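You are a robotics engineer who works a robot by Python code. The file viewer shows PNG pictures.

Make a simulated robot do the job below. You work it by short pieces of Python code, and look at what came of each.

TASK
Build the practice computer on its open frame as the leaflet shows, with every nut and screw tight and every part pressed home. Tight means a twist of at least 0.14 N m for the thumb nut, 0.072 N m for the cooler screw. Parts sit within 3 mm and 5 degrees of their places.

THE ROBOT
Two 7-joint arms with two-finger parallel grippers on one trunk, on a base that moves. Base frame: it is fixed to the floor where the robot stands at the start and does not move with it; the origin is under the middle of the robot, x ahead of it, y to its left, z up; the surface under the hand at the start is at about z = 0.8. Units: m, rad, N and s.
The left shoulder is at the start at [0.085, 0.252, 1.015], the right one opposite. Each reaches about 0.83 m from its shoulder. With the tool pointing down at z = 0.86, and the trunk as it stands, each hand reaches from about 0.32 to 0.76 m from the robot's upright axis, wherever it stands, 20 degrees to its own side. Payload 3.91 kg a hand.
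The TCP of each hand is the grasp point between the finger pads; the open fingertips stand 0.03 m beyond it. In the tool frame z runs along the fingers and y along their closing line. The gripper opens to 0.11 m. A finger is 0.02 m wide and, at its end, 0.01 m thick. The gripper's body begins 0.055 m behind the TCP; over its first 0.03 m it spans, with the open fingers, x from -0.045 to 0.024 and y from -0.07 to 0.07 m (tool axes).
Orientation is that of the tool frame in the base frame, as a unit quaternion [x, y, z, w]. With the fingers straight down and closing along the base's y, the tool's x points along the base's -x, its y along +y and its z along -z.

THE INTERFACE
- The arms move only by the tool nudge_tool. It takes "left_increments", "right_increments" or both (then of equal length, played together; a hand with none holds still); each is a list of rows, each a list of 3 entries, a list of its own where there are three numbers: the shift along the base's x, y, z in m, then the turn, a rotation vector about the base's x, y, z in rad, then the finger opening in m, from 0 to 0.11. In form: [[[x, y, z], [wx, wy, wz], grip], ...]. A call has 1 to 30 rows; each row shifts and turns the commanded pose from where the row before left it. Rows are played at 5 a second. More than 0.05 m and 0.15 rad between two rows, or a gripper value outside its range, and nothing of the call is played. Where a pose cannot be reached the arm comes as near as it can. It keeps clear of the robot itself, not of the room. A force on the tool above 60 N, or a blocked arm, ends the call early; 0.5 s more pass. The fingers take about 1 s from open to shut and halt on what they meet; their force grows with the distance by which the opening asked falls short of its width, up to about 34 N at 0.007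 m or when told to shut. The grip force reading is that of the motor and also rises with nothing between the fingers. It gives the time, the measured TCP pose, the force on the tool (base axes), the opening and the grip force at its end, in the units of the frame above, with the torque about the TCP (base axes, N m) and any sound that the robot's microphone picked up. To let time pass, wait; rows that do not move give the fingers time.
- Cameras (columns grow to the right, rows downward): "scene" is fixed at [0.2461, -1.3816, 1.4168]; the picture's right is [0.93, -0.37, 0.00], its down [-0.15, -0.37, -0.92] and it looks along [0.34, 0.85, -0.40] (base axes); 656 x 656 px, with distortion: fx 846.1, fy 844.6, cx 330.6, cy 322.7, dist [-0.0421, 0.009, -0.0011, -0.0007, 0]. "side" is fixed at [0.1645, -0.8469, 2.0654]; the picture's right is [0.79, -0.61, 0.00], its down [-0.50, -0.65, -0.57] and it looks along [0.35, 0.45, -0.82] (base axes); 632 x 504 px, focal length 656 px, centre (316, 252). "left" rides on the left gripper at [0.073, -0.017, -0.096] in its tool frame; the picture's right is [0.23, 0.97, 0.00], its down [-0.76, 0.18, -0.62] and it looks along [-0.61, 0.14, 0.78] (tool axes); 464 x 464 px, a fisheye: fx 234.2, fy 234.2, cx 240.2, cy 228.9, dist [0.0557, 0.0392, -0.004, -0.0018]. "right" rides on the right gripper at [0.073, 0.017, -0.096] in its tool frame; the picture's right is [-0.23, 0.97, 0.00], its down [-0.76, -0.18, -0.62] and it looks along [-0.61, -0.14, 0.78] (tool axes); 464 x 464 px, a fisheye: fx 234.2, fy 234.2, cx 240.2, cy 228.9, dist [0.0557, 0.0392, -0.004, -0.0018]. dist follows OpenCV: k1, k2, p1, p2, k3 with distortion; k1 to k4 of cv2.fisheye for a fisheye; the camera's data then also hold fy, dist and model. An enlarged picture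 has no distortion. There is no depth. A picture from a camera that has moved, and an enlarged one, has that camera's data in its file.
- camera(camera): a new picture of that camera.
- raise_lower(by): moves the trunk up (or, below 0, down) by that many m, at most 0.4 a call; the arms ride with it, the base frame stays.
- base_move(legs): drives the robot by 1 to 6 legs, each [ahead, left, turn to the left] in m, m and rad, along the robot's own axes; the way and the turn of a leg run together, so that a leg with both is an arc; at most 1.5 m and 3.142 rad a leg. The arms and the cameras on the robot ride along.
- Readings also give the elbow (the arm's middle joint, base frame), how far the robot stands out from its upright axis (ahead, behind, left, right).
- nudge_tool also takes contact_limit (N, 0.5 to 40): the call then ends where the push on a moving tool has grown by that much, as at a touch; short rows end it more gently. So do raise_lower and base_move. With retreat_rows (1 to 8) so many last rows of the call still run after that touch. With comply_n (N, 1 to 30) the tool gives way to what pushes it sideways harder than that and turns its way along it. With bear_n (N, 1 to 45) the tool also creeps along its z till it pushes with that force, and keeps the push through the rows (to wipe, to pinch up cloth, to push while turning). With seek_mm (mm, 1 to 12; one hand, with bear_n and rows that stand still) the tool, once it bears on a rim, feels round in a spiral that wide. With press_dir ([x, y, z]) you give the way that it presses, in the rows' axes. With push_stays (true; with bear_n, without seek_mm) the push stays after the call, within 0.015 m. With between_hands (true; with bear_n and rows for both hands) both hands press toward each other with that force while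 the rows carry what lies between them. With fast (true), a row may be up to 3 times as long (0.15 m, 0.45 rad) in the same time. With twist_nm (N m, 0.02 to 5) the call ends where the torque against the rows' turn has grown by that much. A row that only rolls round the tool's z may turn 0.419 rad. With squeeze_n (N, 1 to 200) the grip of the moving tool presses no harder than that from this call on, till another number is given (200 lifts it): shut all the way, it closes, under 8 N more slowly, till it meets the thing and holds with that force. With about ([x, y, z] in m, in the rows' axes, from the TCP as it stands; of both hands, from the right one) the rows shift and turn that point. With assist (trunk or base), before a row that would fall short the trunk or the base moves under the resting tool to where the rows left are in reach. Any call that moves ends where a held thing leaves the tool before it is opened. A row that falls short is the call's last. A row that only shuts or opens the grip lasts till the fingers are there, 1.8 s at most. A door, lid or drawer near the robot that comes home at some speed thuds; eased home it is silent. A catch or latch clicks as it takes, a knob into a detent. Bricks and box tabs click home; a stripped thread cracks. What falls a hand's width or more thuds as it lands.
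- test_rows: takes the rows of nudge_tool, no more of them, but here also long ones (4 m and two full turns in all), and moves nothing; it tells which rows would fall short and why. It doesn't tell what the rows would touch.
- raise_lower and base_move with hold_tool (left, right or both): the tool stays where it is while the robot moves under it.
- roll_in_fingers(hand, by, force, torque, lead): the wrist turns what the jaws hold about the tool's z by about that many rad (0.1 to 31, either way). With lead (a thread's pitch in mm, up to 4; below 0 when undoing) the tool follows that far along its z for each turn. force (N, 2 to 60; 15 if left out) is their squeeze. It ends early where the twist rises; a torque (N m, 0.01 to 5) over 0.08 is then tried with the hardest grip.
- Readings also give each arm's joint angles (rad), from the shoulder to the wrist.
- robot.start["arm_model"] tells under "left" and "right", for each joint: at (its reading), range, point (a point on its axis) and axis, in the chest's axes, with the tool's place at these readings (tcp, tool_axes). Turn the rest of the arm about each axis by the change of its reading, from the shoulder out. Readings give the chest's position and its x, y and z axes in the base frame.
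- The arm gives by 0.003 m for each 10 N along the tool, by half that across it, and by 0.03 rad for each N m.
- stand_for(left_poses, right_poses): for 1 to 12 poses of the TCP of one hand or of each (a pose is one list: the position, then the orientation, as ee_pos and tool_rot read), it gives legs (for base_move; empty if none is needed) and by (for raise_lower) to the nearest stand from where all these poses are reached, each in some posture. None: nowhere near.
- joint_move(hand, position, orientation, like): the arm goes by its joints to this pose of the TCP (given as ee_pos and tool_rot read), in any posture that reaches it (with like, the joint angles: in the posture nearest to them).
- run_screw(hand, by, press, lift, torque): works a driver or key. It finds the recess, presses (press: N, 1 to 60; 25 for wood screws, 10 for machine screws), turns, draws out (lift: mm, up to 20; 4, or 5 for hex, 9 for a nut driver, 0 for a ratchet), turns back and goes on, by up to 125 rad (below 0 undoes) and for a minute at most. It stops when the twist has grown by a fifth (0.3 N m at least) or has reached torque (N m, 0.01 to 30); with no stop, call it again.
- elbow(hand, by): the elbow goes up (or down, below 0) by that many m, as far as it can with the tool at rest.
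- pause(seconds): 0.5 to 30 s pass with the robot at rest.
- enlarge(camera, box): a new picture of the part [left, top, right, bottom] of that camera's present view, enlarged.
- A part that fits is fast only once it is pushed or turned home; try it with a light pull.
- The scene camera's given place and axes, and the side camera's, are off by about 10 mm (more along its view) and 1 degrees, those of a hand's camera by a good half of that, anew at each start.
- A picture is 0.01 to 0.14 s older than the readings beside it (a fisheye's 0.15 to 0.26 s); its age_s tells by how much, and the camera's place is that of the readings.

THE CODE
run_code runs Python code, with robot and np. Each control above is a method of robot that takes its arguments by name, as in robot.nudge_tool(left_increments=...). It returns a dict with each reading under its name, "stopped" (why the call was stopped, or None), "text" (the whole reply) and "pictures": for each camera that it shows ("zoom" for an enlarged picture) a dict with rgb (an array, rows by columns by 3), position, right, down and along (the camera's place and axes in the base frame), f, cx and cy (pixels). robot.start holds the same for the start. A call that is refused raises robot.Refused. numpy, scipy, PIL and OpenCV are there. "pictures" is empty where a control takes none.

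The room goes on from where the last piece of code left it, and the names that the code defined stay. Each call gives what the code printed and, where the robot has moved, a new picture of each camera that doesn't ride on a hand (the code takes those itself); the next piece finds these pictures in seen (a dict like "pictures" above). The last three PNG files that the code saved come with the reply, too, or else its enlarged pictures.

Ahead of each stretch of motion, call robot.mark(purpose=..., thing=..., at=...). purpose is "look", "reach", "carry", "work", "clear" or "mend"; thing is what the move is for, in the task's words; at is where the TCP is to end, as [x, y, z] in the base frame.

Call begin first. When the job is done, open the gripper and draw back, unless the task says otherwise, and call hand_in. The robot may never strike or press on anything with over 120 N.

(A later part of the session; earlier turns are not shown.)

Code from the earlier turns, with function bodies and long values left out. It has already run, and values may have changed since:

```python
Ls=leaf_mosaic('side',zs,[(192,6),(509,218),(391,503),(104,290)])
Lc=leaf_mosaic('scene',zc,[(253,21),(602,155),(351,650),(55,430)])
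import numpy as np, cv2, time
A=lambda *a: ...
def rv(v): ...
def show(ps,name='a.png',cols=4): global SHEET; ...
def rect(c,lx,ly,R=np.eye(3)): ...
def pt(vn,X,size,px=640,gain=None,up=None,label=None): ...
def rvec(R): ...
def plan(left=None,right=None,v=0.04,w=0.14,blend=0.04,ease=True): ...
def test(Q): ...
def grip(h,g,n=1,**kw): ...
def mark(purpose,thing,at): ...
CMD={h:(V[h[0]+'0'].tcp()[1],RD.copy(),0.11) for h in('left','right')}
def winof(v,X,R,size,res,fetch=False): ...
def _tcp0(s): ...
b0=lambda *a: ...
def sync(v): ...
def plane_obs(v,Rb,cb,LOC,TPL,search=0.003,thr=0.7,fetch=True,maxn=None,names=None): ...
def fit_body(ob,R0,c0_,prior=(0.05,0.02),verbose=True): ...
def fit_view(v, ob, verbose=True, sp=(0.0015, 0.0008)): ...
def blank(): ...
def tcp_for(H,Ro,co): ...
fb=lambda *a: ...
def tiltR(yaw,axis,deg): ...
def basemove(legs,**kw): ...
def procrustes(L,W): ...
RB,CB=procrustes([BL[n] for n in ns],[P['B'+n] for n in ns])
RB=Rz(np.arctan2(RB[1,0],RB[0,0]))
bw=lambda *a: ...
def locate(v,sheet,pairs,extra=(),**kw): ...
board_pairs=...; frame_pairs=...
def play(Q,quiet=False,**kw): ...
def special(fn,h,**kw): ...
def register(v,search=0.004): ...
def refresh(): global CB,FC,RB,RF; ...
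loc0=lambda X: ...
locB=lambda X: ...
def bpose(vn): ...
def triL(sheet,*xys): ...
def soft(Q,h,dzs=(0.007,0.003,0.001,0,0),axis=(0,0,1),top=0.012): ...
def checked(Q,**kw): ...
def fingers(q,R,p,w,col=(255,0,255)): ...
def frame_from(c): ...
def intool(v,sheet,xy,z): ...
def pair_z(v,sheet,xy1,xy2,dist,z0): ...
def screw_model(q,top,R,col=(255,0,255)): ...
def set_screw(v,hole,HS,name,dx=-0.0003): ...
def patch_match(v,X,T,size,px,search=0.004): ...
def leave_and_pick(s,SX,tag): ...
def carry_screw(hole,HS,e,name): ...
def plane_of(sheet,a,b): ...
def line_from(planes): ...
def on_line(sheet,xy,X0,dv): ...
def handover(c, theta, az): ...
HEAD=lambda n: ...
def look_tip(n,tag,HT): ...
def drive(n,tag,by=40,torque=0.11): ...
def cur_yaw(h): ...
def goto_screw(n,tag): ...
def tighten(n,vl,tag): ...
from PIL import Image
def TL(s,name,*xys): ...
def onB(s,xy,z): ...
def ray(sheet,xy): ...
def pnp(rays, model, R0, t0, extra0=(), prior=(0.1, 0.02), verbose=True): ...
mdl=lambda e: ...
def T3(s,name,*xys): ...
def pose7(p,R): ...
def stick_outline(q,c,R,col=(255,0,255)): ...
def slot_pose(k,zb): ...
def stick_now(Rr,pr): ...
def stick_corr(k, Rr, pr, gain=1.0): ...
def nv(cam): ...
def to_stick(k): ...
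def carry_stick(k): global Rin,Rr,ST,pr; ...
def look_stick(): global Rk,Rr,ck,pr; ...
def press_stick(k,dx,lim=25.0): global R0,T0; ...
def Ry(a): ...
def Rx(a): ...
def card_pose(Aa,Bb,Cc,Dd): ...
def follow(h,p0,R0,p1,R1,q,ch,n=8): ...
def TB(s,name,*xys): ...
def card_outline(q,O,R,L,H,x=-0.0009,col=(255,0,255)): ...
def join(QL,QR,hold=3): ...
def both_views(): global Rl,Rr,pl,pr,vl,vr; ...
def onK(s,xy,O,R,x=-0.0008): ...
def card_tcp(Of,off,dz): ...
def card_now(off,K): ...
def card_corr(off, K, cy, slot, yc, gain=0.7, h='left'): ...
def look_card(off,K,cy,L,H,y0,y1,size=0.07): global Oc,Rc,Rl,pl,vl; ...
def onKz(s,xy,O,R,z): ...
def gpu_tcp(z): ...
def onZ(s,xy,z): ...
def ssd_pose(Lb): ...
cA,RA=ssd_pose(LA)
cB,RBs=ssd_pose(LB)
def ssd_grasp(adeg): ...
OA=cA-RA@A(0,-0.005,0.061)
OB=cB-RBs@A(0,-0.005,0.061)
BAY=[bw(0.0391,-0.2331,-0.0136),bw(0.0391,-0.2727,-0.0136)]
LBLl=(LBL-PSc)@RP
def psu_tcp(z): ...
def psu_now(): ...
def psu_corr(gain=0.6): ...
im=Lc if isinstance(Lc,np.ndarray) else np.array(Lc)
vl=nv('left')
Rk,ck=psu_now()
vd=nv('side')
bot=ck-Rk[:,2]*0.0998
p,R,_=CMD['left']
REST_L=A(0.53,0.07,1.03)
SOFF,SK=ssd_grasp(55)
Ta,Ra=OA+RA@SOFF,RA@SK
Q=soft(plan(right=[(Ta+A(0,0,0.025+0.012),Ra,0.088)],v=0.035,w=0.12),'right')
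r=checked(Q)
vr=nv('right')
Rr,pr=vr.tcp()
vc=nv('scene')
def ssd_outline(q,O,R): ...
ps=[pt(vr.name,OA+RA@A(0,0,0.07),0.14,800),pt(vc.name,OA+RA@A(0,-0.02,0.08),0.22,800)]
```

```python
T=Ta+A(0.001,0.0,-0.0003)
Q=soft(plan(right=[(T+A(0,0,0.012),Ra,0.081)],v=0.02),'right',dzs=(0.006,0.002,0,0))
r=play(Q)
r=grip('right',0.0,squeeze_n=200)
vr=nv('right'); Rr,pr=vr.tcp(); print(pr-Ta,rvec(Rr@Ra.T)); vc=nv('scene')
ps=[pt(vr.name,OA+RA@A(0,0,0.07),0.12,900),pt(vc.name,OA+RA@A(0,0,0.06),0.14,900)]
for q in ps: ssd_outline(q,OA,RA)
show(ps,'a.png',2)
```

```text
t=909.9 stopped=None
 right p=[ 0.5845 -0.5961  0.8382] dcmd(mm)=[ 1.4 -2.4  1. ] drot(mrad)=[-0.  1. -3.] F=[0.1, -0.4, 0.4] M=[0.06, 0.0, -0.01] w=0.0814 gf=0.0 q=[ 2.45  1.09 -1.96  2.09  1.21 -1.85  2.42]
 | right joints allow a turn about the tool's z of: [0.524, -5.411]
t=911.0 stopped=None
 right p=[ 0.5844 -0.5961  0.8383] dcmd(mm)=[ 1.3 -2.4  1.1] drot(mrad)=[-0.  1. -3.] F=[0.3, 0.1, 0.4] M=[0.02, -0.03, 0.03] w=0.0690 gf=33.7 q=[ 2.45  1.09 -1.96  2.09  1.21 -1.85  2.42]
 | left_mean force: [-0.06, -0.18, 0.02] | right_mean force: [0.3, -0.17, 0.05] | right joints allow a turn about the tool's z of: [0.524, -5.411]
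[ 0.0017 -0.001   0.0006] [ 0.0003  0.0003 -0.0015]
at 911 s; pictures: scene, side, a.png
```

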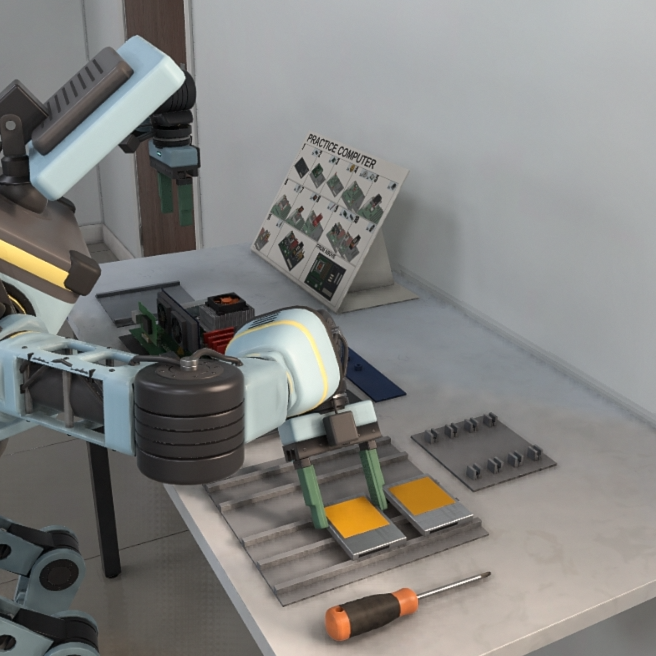

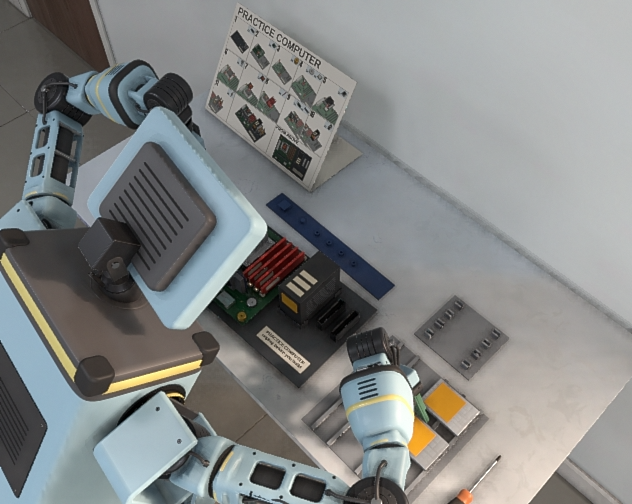

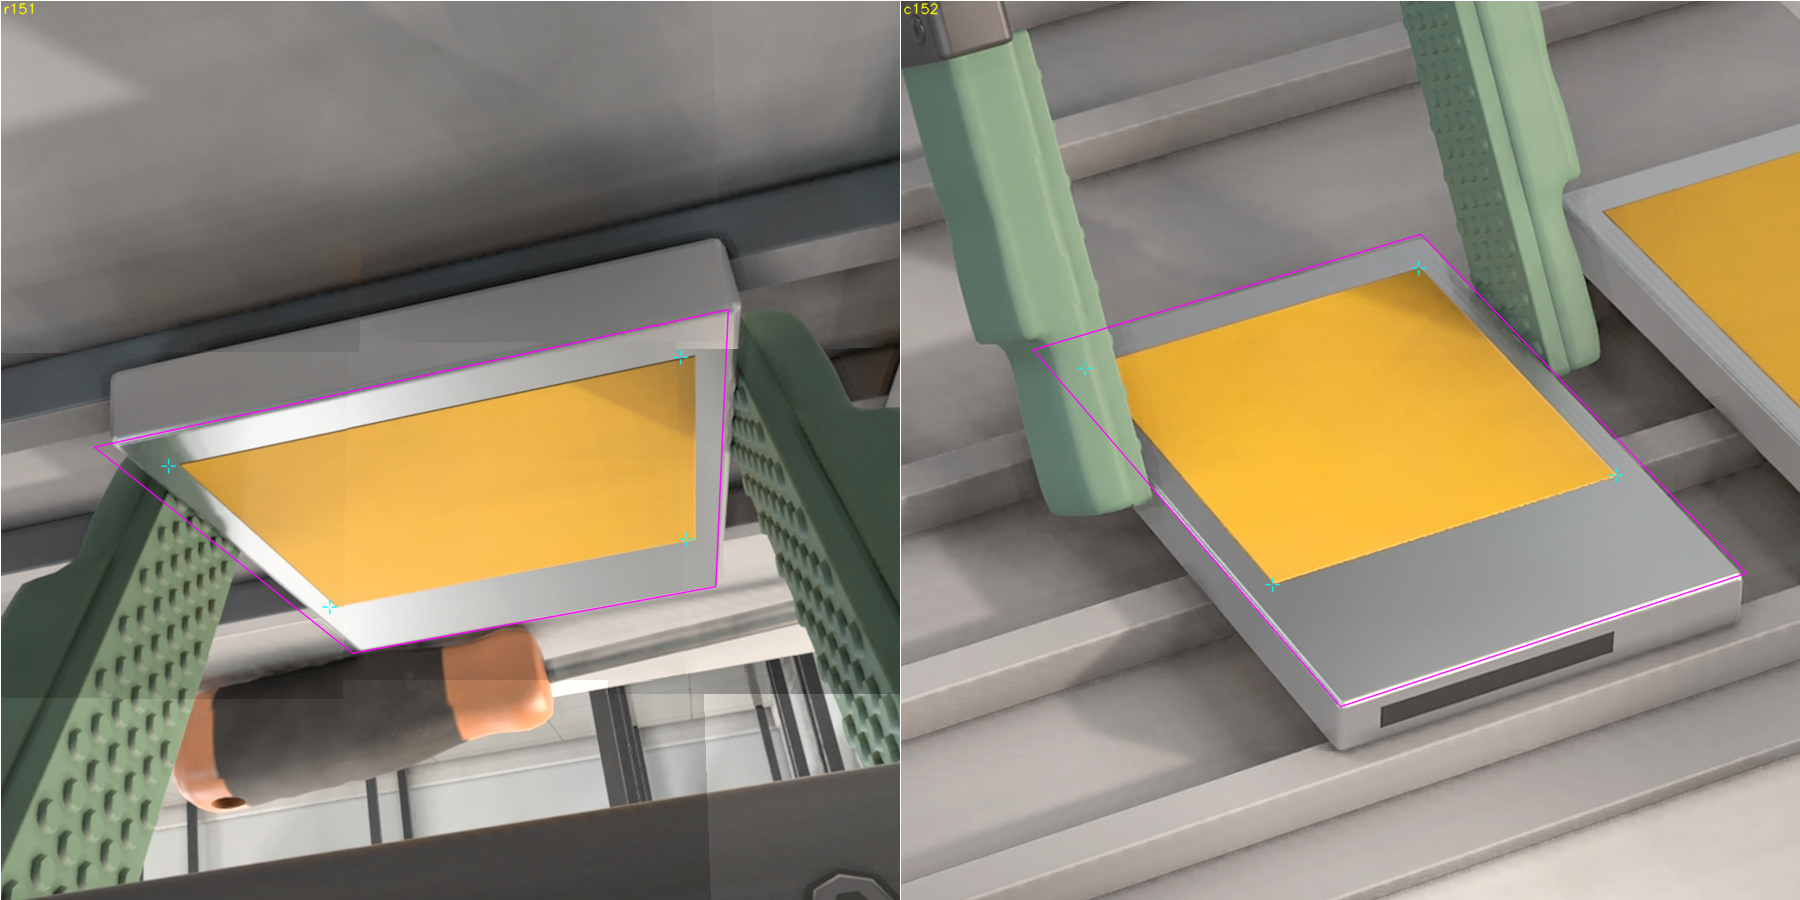

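```python
LBS=np.array([(-0.03,-0.005,0.061+0.0309),(0.03,-0.005,0.061+0.0309),(0.03,-0.005,0.061-0.0309),(-0.03,-0.005,0.061-0.0309)])
Rs_,Os_,_=pnp([ray('a',xy) for xy in [(181,465),(695,356),(695,539),(338,607)]],LBS,RA,OA,prior=(0.003,0.02))
print('shift',np.round(RA.T@(Os_-OA)*1000,2),np.round(rvec(RA.T@Rs_)*1000,1))
for xy in [(113,441),(113,377),(738,303),(722,240),(400,311)]: print(onKz('a',xy,Os_,Rs_,0.1))
SO=Rs_.T@(pr-Os_); SKK=Rs_.T@Rr; print(SO,np.round(rvec(SKK@SK.T)*1000,1))
def carry_ssd(k):
    p,R,_=CMD['right']
    Rb_=RB@SKK; hov=BAY[k]+RB@SO+A(0,0,0.0256+0.007)
    mark('carry','drive',BAY[k]+RB@SO)
    Q=plan(right=[(p+A(0,0,0.012),R,0.0),(p+A(0,0.0,0.06),R,0.0),(hov+A(0.008,-0.06,0.035),Rb_,0.0),(hov+A(0,0,0.025),Rb_,0.0),(hov+A(0,0,0.012),Rb_,0.0)],v=0.035,w=0.13,blend=0.018)
    Q=soft(Q,'right',dzs=(0.007,0.003,0.001,0,0,0))
    bx=[A(x,y,z) for x in (-0.035,0.035) for y in (-0.005,0.005) for z in (0,0.1)]
    for p_,R_,g in Q['right'][:-5]:
        Rc_=R_@SKK.T; O_=p_-Rc_@SO; L_=np.array([(O_+Rc_@b-CB)@RB for b in bx])*1000
        print(np.round(p_,3),'min',np.round(L_.min(0)),'max',np.round(L_.max(0)),'cam',np.round((p_+R_@A(0.073,0.017,-0.096)-CB)@RB*1000))
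    print(test(Q)['text'][:400]); return Q
Q=carry_ssd(0); blank()
```

```text
resid mm [0.02 0.06 0.07 0.04] extra []
shift [ 1.34 -0.28 -0.24] [-1.3  2.1  1. ]
[-34.37  -4.53 100.  ]
[-34.41   3.68 100.  ]
[ 34.64  -4.26 100.  ]
[ 34.85   3.64 100.  ]
[ -0.42   3.84 100.  ]
[ 0.     -0.0224  0.0845] [ 1.6 -0.6 -0.8]
[ 0.583 -0.594  0.851] min [ -84. -588.   -2.] max [  -9. -484.    8.] cam [ -21. -388.   62.]
[ 0.583 -0.594  0.879] min [ -84. -588.   26.] max [  -9. -484.   36.] cam [ -21. -388.   90.]
[ 0.586 -0.582  0.901] min [ -79. -575.   40.] max [  -4. -470.   60.] cam [ -17. -381.  123.]
[ 0.59  -0.565  0.907] min [ -72. -555.   35.] max [   3. -452.   68.] cam [ -10. -372.  143.]
[ 0.595 -0.549  0.912] min [ -65. -534.   31.] max [  10. -434.   76.] cam [  -4. -366.  161.]
[ 0.599 -0.533  0.918] min [ -58. -512.   28.] max [  16. -417.   84.] cam [   2. -361.  178.]
[ 0.603 -0.517  0.923] min [ -50. -489.   26.] max [  23. -399.   93.] cam [   8. -357.  194.]
[ 0.607 -0.501  0.929] min [ -43. -465.   25.] max [  30. -383.  101.] cam [  14. -355.  208.]
[ 0.612 -0.484  0.935] min [ -36. -440.   26.] max [  37. -367.  110.] cam [  20. -353.  220.]
[ 0.616 -0.468  0.94 ] min [ -29. -415.   28.] max [  43. -351.  118.] cam [  27. -353.  231.]
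[ 0.62  -0.452  0.946] min [ -22. -388.   31.] max [  50. -336.  127.] cam [  33. -353.  239.]
[ 0.624 -0.436  0.951] min [ -14. -362.   36.] max [  57. -321.  135.] cam [  39. -353.  246.]
[ 0.629 -0.42   0.957] min [  -7. -335.   43.] max [  63. -307.  143.] cam [  45. -353.  250.]
[ 0.633 -0.402  0.962] min [  -0. -307.   50.] max [  70. -292.  151.] cam [  52. -352.  253.]
[ 0.631 -0.368  0.96 ] min [   3. -270.   49.] max [  73. -260.  149.] cam [  55. -324.  249.]
[ 0.627 -0.342  0.953] min [   4. -242.   43.] max [  74. -232.  143.] cam [  56. -297.  242.]
[ 0.626 -0.337  0.941] min [   4. -238.   31.] max [  74. -228.  131.] cam [  56. -292.  230.]
[ 0.626 -0.337  0.936] min [   4. -238.   26.] max [  74. -228.  126.] cam [  56. -292.  225.]
test 23 rows: every row is in reach
every row is in reach
at 911 s; pictures: scene, side, z.png
```

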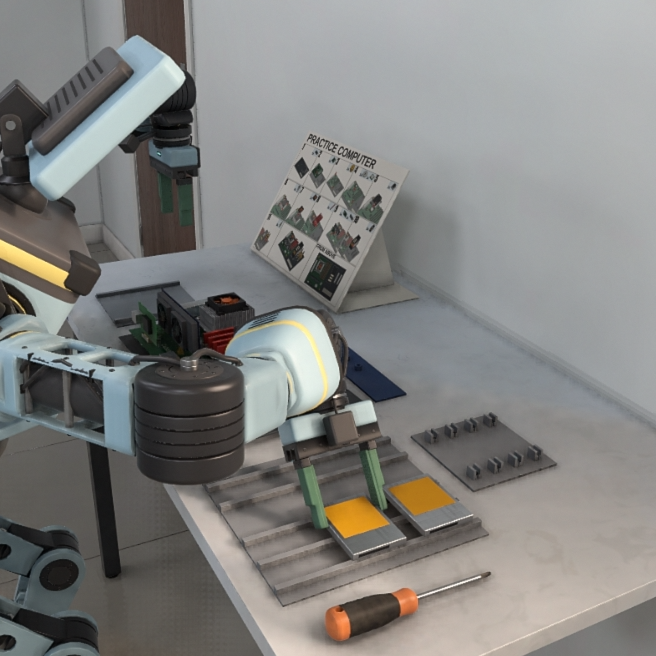

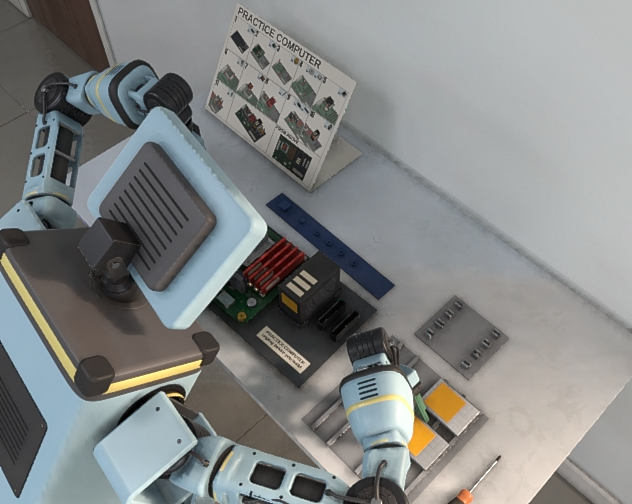

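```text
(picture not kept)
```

```python
def look_ssd():
    global vr,Rr,pr,Rk,Ok,vc,vd
    vr=nv('right')
    try: fit_view(vr,board_pairs(vr)+frame_pairs(vr))
    except Exception as e: print(e)
    Rr,pr=vr.tcp(); Rk=Rr@SKK.T; Ok=pr-Rk@SO
    print('ssd bottom local',np.round((Ok+Rk@A(0,-0.0003,0)-CB)@RB*1000,2),'rot',np.round(rvec(RB.T@Rk)*1000,1))
    vc=nv('scene'); vd=nv('side')
    ps=[pt(vr.name,Ok+Rk@A(0,0,0.03),0.12,800,gain=1.5),pt(vc.name,Ok+Rk@A(0,0,0.02),0.13,800,gain=1.8),pt(vd.name,Ok+Rk@A(0,0,0.02),0.13,800,gain=1.8)]
    for q in ps: ssd_outline(q,Ok,Rk)
    for y in (-0.2331,-0.2727): ps[0].line(rect(bw(0.0391,y,0.012),0.0765,0.0153,RB),col=(255,255,0))
    show(ps,'a.png',3)
r=play(Q)
look_ssd()
```

```text
t=915.7 stopped=None
 right p=[ 0.6233 -0.3371  0.929 ] dcmd(mm)=[-3.1  0.  -0.4] drot(mrad)=[-0.  3.  1.] F=[0.0, -0.2, -0.8] M=[-0.06, -0.01, 0.0] w=0.0690 gf=33.6 q=[ 2.21  0.96 -1.54  1.78  2.43 -1.08  2.03]
 | left_mean force: [-0.22, -0.25, 0.28] | right_mean force: [-0.02, -0.26, -0.72] | right joints allow a turn about the tool's z of: [1.222, -5.411]
r153 n 7 median mm 0.06 out 0 delta [-0.1 -0.4 -0.3 -0.3 -0.8 -1.1] tcp [ 0.6238 -0.3374  0.928 ] err vs cmd [-2.6  -0.25 -1.39] [-1.4  2.   1.4]
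ssd bottom local [  36.28 -233.32   17.58] rot [-1.1  2.2  1.4]
at 916 s; pictures: scene, side
```

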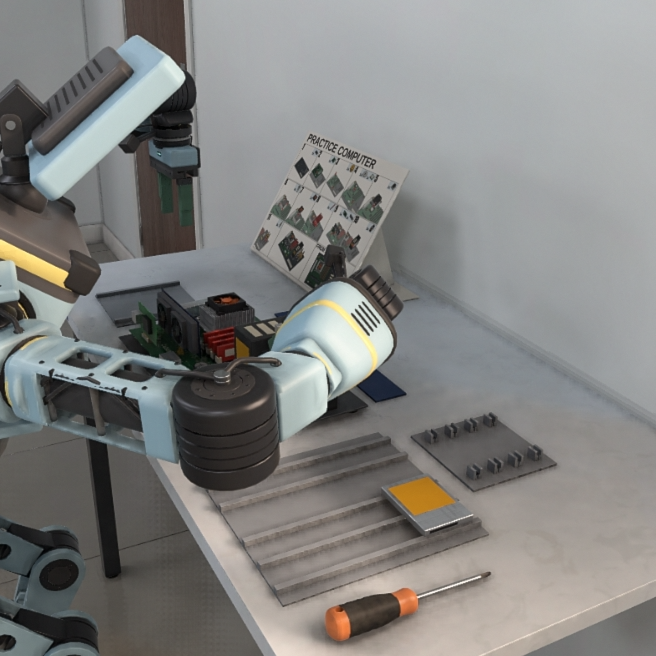

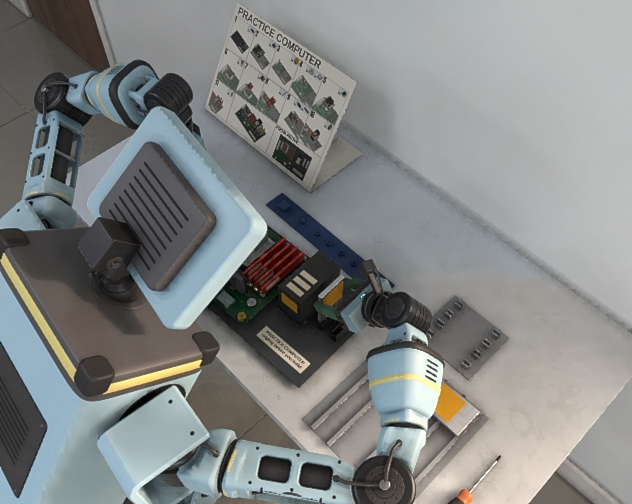

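```python
def pics_ssd():
    ps=[pt(vr.name,Ok+Rk@A(0,0,0.03),0.12,900,gain=1.8),pt(vd.name,Ok+Rk@A(0,0,0.02),0.13,900,gain=1.8)]
    for q in ps: ssd_outline(q,Ok,Rk)
    for y in (-0.2331,-0.2727): ps[0].line(rect(bw(0.0391,y,0.012),0.0765,0.0153,RB),col=(255,255,0))
    show(ps,'a.png',2)
def look_ssd():
    global vr,Rr,pr,Rk,Ok,vc,vd
    vr=nv('right')
    try: fit_view(vr,board_pairs(vr)+frame_pairs(vr))
    except Exception as e: print(e)
    Rr,pr=vr.tcp(); Rk=Rr@SKK.T; Ok=pr-Rk@SO
    print('ssd bottom local',np.round((Ok+Rk@A(0,-0.0003,0)-CB)@RB*1000,2),'rot',np.round(rvec(RB.T@Rk)*1000,1))
    vd=nv('side'); pics_ssd()
pics_ssd()
```

```text
at 916 s; pictures: a.png
```

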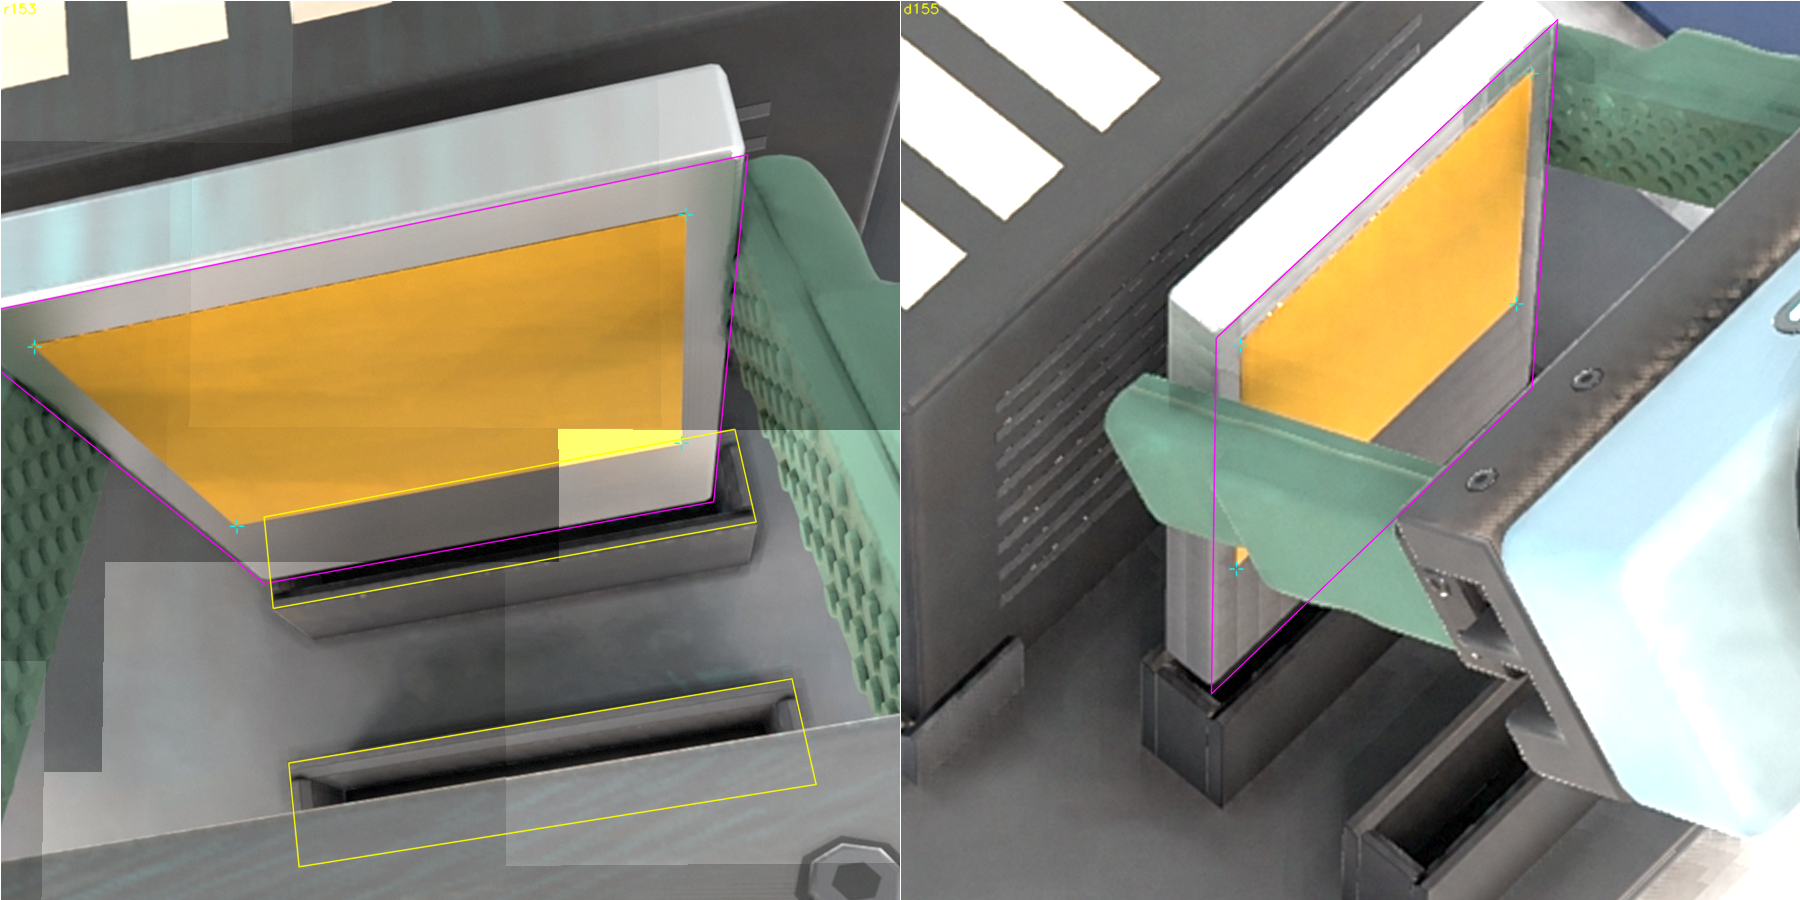

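```python
BY=[-0.2331,-0.2727]
def ssd_corr(k,gain=0.6):
    p,R,g=CMD['right']; bot=Ok+Rk@A(0,-0.0003,0)
    dR=rv(rvec(RB@Rk.T)*gain); return p+(bw(0.0391,BY[k],0)+dR@(pr-bot)-pr),dR@R
T0,R0=ssd_corr(0); T0=T0+RB@A(-0.0004,0,0)
r=play({'right':[(T0+A(0,0,z),R0,0.0) for z in (0.0165,0.015,0.0143,0.0143,0.0143)]})
look_ssd()
```

```text
t=916.8 stopped=None
 right p=[ 0.6272 -0.3365  0.9253] dcmd(mm)=[-1.5  0.1 -0.8] drot(mrad)=[-1.  4.  2.] F=[0.6, 0.1, -1.4] M=[0.01, 0.04, 0.01] w=0.0690 gf=33.7 q=[ 2.2   0.96 -1.54  1.77  2.42 -1.08  2.02]
 | left_mean force: [-0.29, 0.17, -0.14] | right_mean force: [-0.09, 0.08, -1.38] | right joints allow a turn about the tool's z of: [1.222, -5.236]
r156 n 8 median mm 0.05 out 0 delta [ 0.1 -0.6 -0.  -0.1 -1.6 -0.8] tcp [ 0.6267 -0.337   0.9247] err vs cmd [-2.01 -0.36 -1.41] [-2.8  3.1  2.7]
ssd bottom local [  39.12 -233.4    14.26] rot [-1.6  2.2  1.8]
at 917 s; pictures: scene, side, a.png
```

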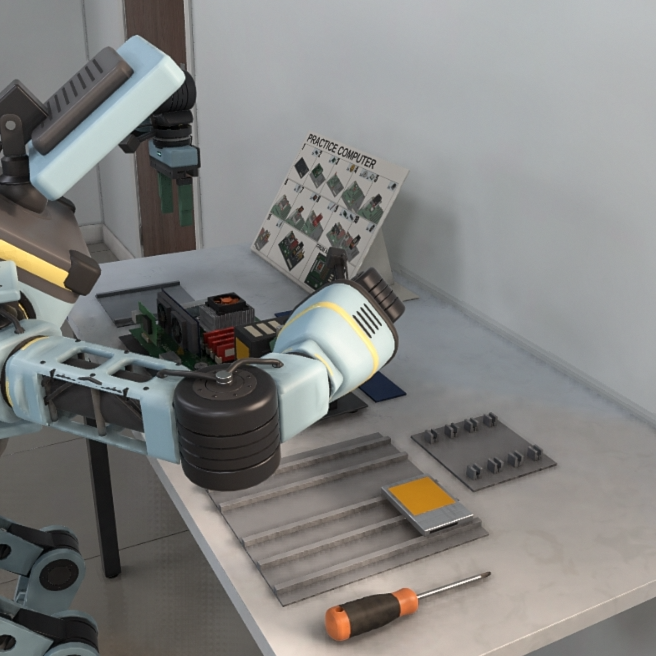

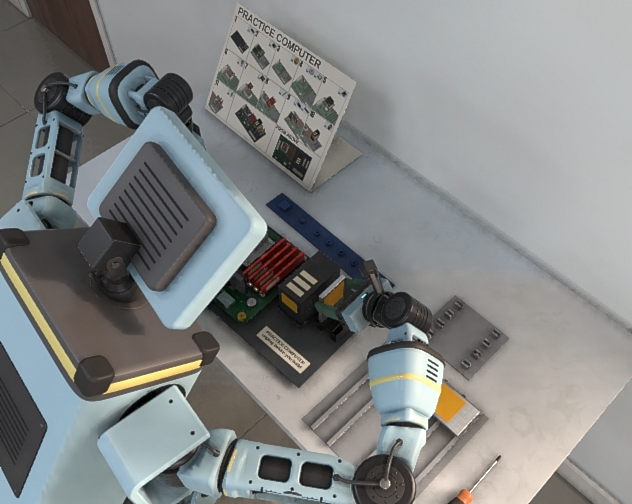

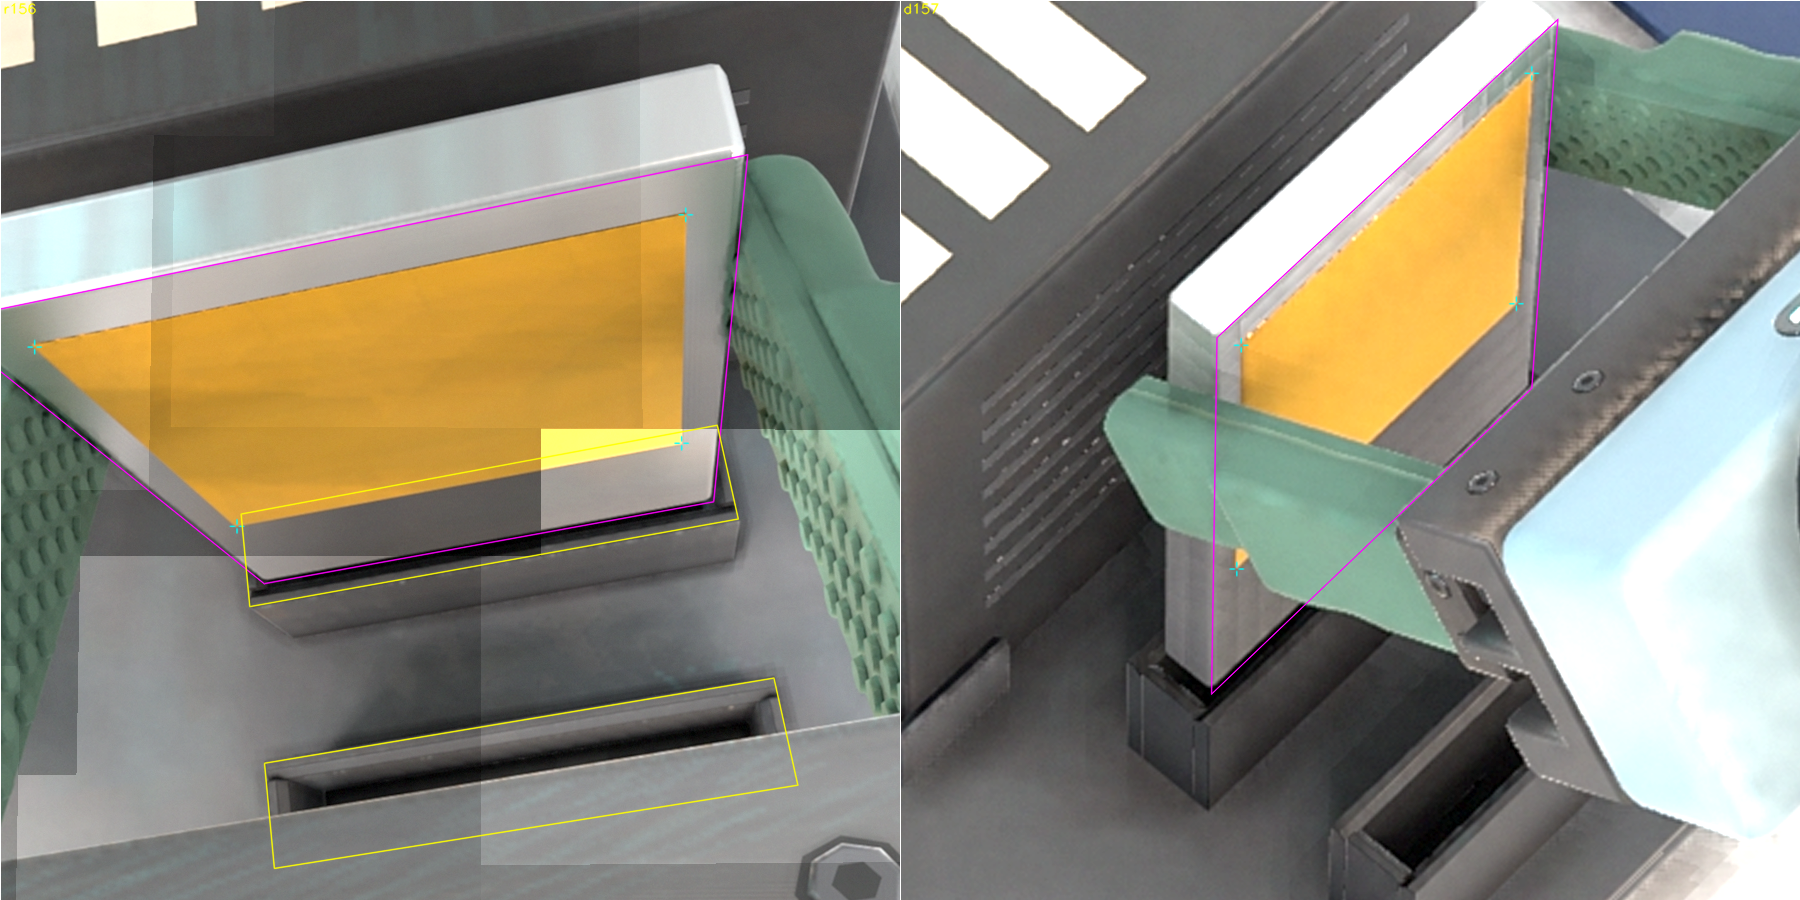

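```python
T0,R0=ssd_corr(0,0.5); T0=T0+RB@A(0,-0.0001,0)
mark('work','drive',T0+A(0,0,-0.0136))
zs=[0.013,0.011]+list(np.arange(0.0085,-0.0261,-0.003))
r=play({'right':[(T0+A(0,0,z),R0,0.0) for z in zs]},contact_limit=18.0)
look_ssd()
```

```text
t=920.1 stopped=stopped in row 14 (right hand): the force on the tool changed by as much as was asked; the commanded pose now lies on the row's line, as far along as the tool got
 right p=[ 0.6267 -0.3353  0.9006] dcmd(mm)=[-1.8  1.2  0.7] drot(mrad)=[15.  3.  4.] F=[-2.1, -0.5, 2.2] M=[0.32, 0.07, 0.0] w=0.0690 gf=33.8 q=[ 2.13  0.96 -1.53  1.77  2.41 -1.05  1.97]
 | right joints allow a turn about the tool's z of: [1.396, -5.236] | heard: snap | stopped in row 14 (right hand): the force on the tool changed by as much as was asked; the commanded pose now lies on the row's line, as far along as the tool got
r158 n 5 median mm 0.02 out 0 delta [-0.3 -0.3  0.7 -0.5 -1.1 -0.8] tcp [ 0.6267 -0.3366  0.8996] err vs cmd [-1.84 -0.12 -0.31] [13.7  2.3  4.7]
ssd bottom local [  39.55 -231.62  -10.42] rot [15.4 -2.3  2.9]
at 920 s; pictures: scene, side, a.png
```

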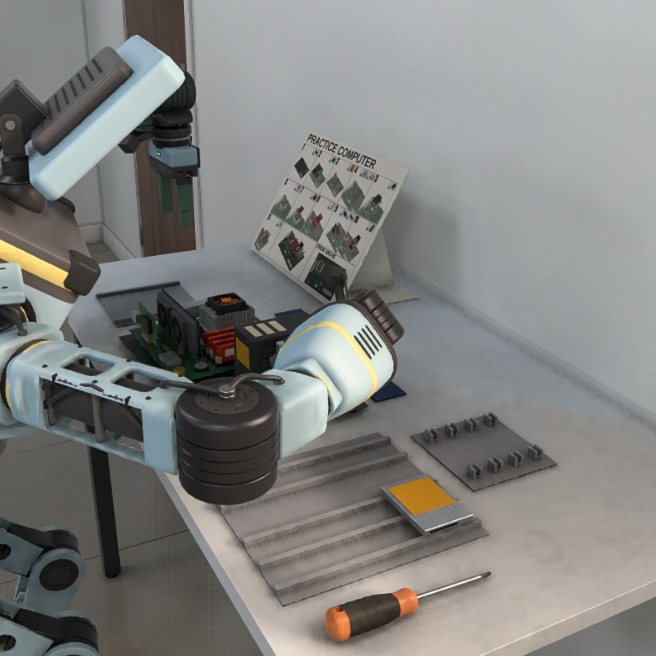

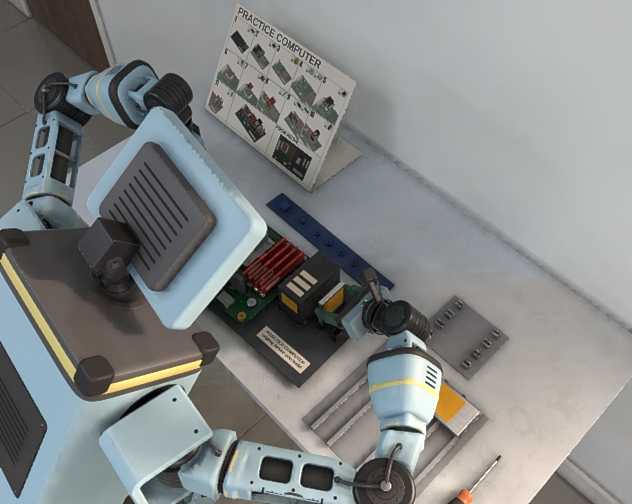

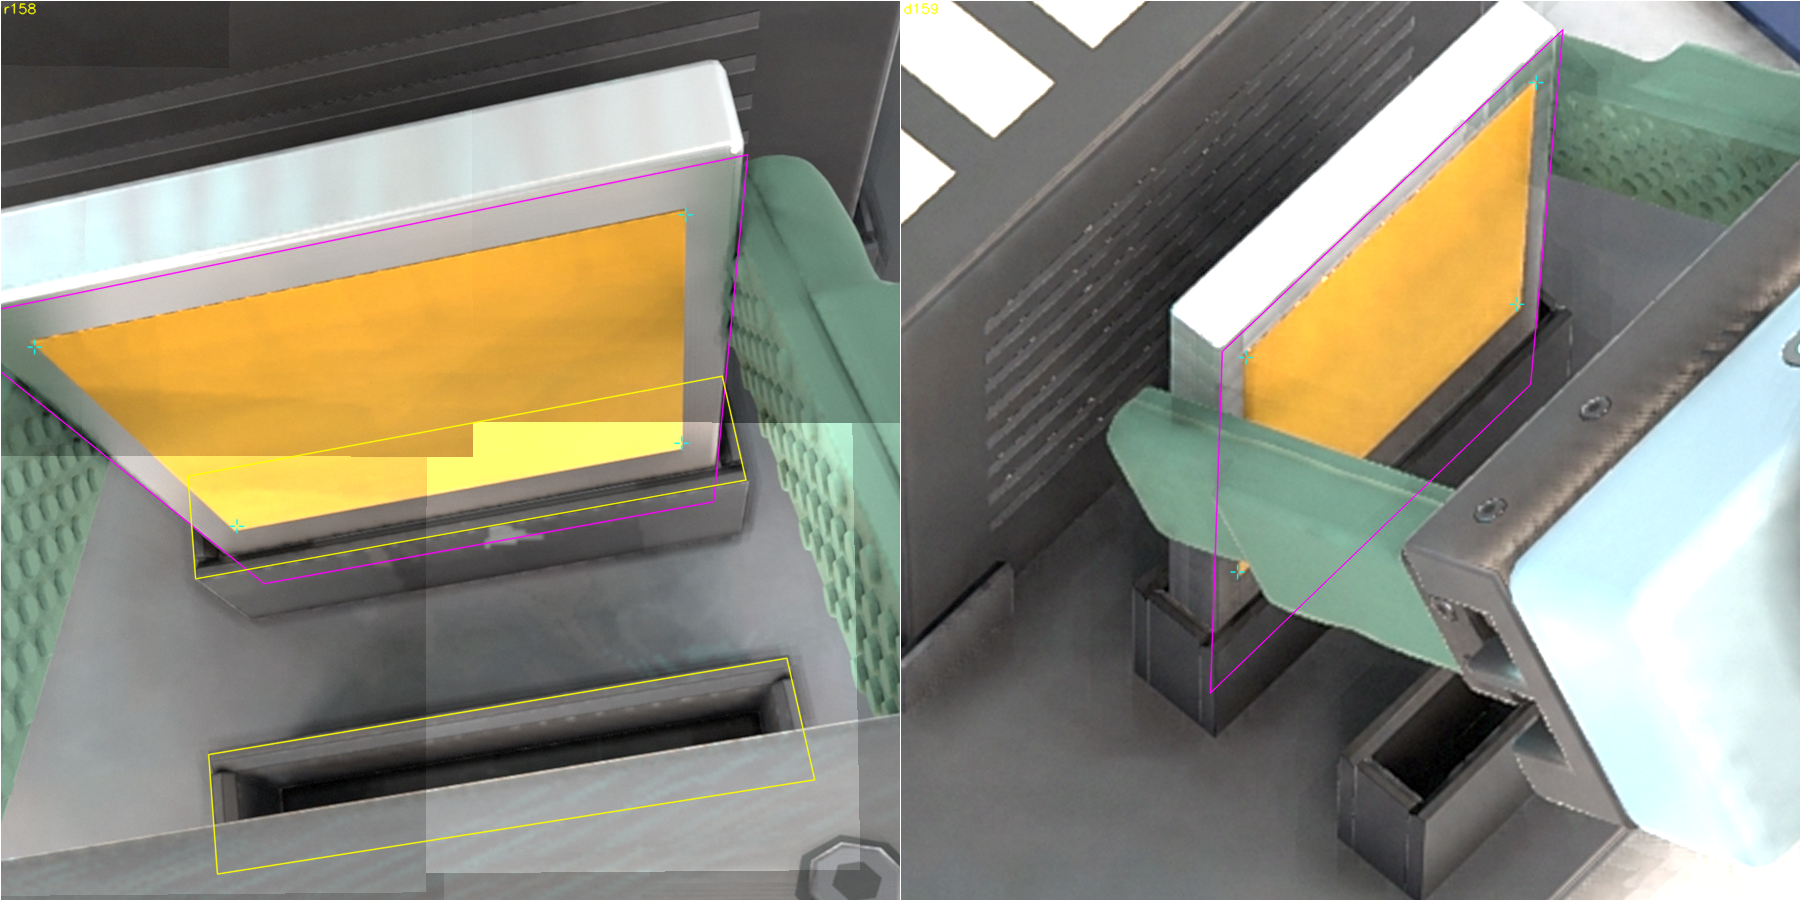

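```python
p,R,_=CMD['right']
Tb,Rb2=OB+RBs@SOFF,RBs@SK
mark('clear','drive',p-0.045*R[:,2])
grip('right',0.084)
T=Tb+A(0.0003,0.0005,-0.0003)
mark('reach','drive',T)
Q=plan(right=[(p-0.045*R[:,2],R,0.084),(T+A(0,0.005,0.06),Rb2,0.084),(T+A(0,0,0.018+0.012),Rb2,0.082)],v=0.035,w=0.135,blend=0.018)
Q=soft(Q,'right',dzs=(0.007,0.003,0.001,0,0))
for p_,R_,g in Q['right'][:-5]: print('tip',np.round((p_+R_@A(0,0,0.0305)-CB)@RB*1000),'cam',np.round((p_+R_@A(0.073,0.017,-0.096)-CB)@RB*1000))
r=checked(Q)
vr=nv('right'); Rr,pr=vr.tcp(); print(pr-CMD['right'][0],rvec(Rr@Rb2.T)); vc=nv('scene')
ps=[pt(vr.name,OB+RBs@A(0,0,0.07),0.14,800),pt(vc.name,OB+RBs@A(0,-0.02,0.08),0.22,800)]
for q in ps: ssd_outline(q,OB,RBs)
show(ps,'a.png',2)
```

```text
t=920.9 stopped=None
 right p=[ 0.6273 -0.3372  0.8997] dcmd(mm)=[-1.2 -0.7 -0.2] drot(mrad)=[ 4. -0.  5.] F=[-0.1, 0.0, -0.3] M=[0.01, -0.01, 0.01] w=0.0841 gf=0.1 q=[ 2.14  0.96 -1.53  1.77  2.4  -1.05  1.98]
 | left_mean force: [-0.04, 0.04, 0.09] | right_mean force: [-1.34, 0.17, 1.31] | right joints allow a turn about the tool's z of: [1.396, -5.236]
tip [  41. -242.   65.] cam [  58. -304.  197.]
tip [  41. -266.   79.] cam [  58. -325.  212.]
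tip [  42. -290.   76.] cam [  59. -332.  216.]
tip [  43. -311.   71.] cam [  60. -334.  215.]
tip [  44. -332.   66.] cam [  61. -335.  212.]
tip [  44. -354.   62.] cam [  63. -337.  207.]
tip [  45. -376.   58.] cam [  64. -340.  199.]
tip [  46. -398.   55.] cam [  66. -343.  190.]
tip [  46. -420.   52.] cam [  67. -348.  179.]
tip [  47. -442.   50.] cam [  68. -353.  165.]
tip [  48. -463.   48.] cam [  70. -361.  151.]
tip [  48. -485.   47.] cam [  71. -370.  135.]
tip [  49. -507.   46.] cam [  73. -381.  118.]
tip [  49. -521.   30.] cam [  73. -390.   92.]
tip [  48. -524.   16.] cam [  73. -393.   78.]
test 20 rows: every row is in reach
t=925.1 stopped=None
 right p=[ 0.6737 -0.5828  0.8533] dcmd(mm)=[-2.9  0.3 -1.9] drot(mrad)=[-1.  6.  3.] F=[-0.1, 0.7, 1.4] M=[-0.04, 0.01, -0.02] w=0.0821 gf=0.0 q=[ 2.48  0.86 -2.01  1.72  1.28 -1.74  2.28]
 | right joints allow a turn about the tool's z of: [0.698, -5.236]
[-0.0021  0.0002 -0.0011] [-0.0009  0.0056  0.0035]
at 925 s; pictures: scene, side, a.png
```

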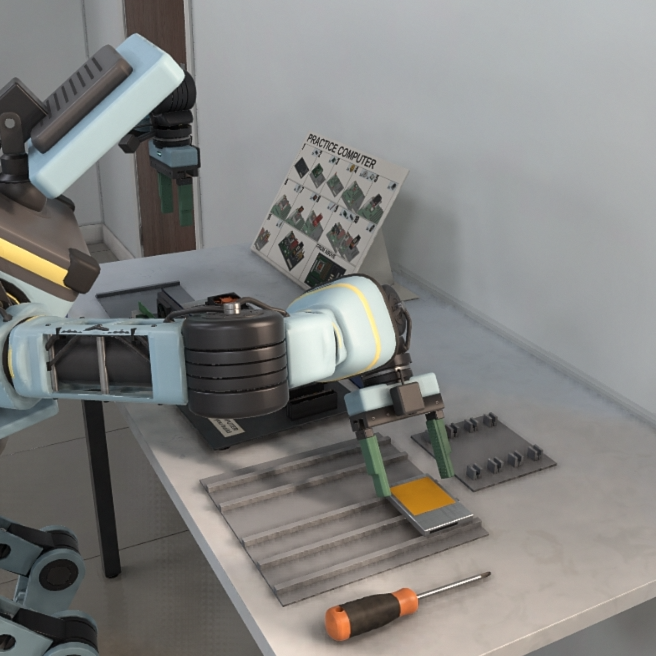

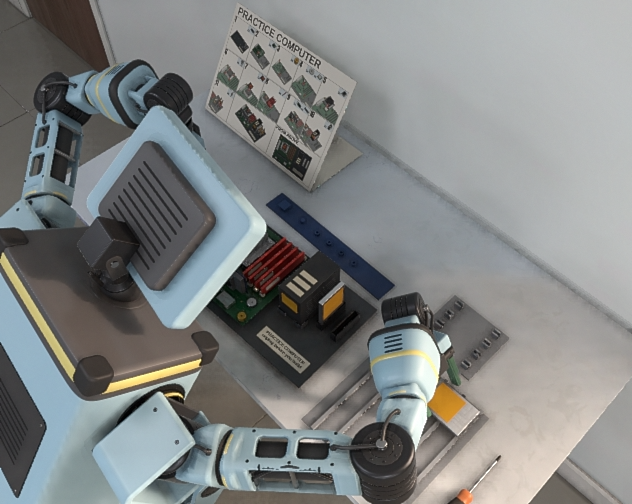

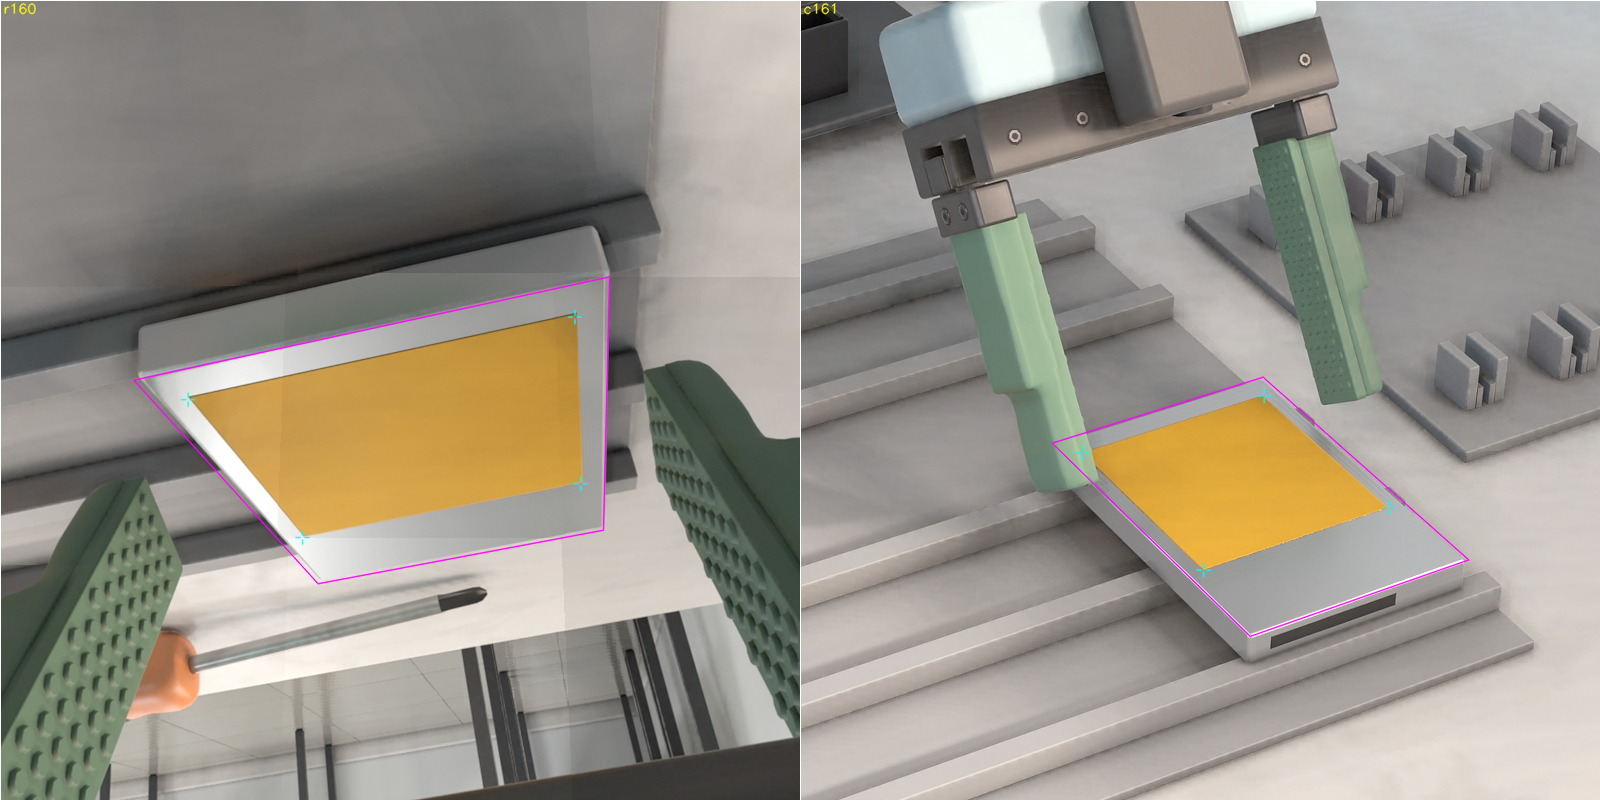

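```python
T=Tb+A(0.0012,0.0005,0.0002)
r=play({'right':[(T+A(0,0,z),Rb2,0.081) for z in (0.012,0.006,0.002,0,0)]})
r=grip('right',0.0)
vr=nv('right'); Rr,pr=vr.tcp(); print(pr-Tb,rvec(Rr@Rb2.T)); vc=nv('scene')
ps=[pt(vr.name,OB+RBs@A(0,0,0.07),0.12,900),pt(vc.name,OB+RBs@A(0,0,0.06),0.14,900)]
for q in ps: ssd_outline(q,OB,RBs)
show(ps,'a.png',2)
```

```text
t=926.2 stopped=None
 right p=[ 0.6746 -0.5831  0.8361] dcmd(mm)=[-2.9 -0.  -1.6] drot(mrad)=[-1.  6.  3.] F=[-0.7, 0.6, 0.4] M=[0.06, -0.04, -0.02] w=0.0814 gf=0.0 q=[ 2.44  0.85 -2.01  1.72  1.26 -1.72  2.3 ]
 | right joints allow a turn about the tool's z of: [0.698, -5.236]
t=927.2 stopped=None
 right p=[ 0.6748 -0.583   0.8361] dcmd(mm)=[-2.7  0.1 -1.6] drot(mrad)=[-4.  3.  4.] F=[0.0, -0.2, -0.5] M=[0.02, 0.01, 0.03] w=0.0691 gf=33.4 q=[ 2.44  0.85 -2.01  1.72  1.25 -1.72  2.3 ]
 | left_mean force: [0.24, 0.25, -0.17] | right_mean force: [0.0, 0.08, 0.31] | right joints allow a turn about the tool's z of: [0.698, -5.236]
[-0.0006  0.0005 -0.0005] [-0.0023  0.0036  0.0029]
at 927 s; pictures: scene, side, a.png
```

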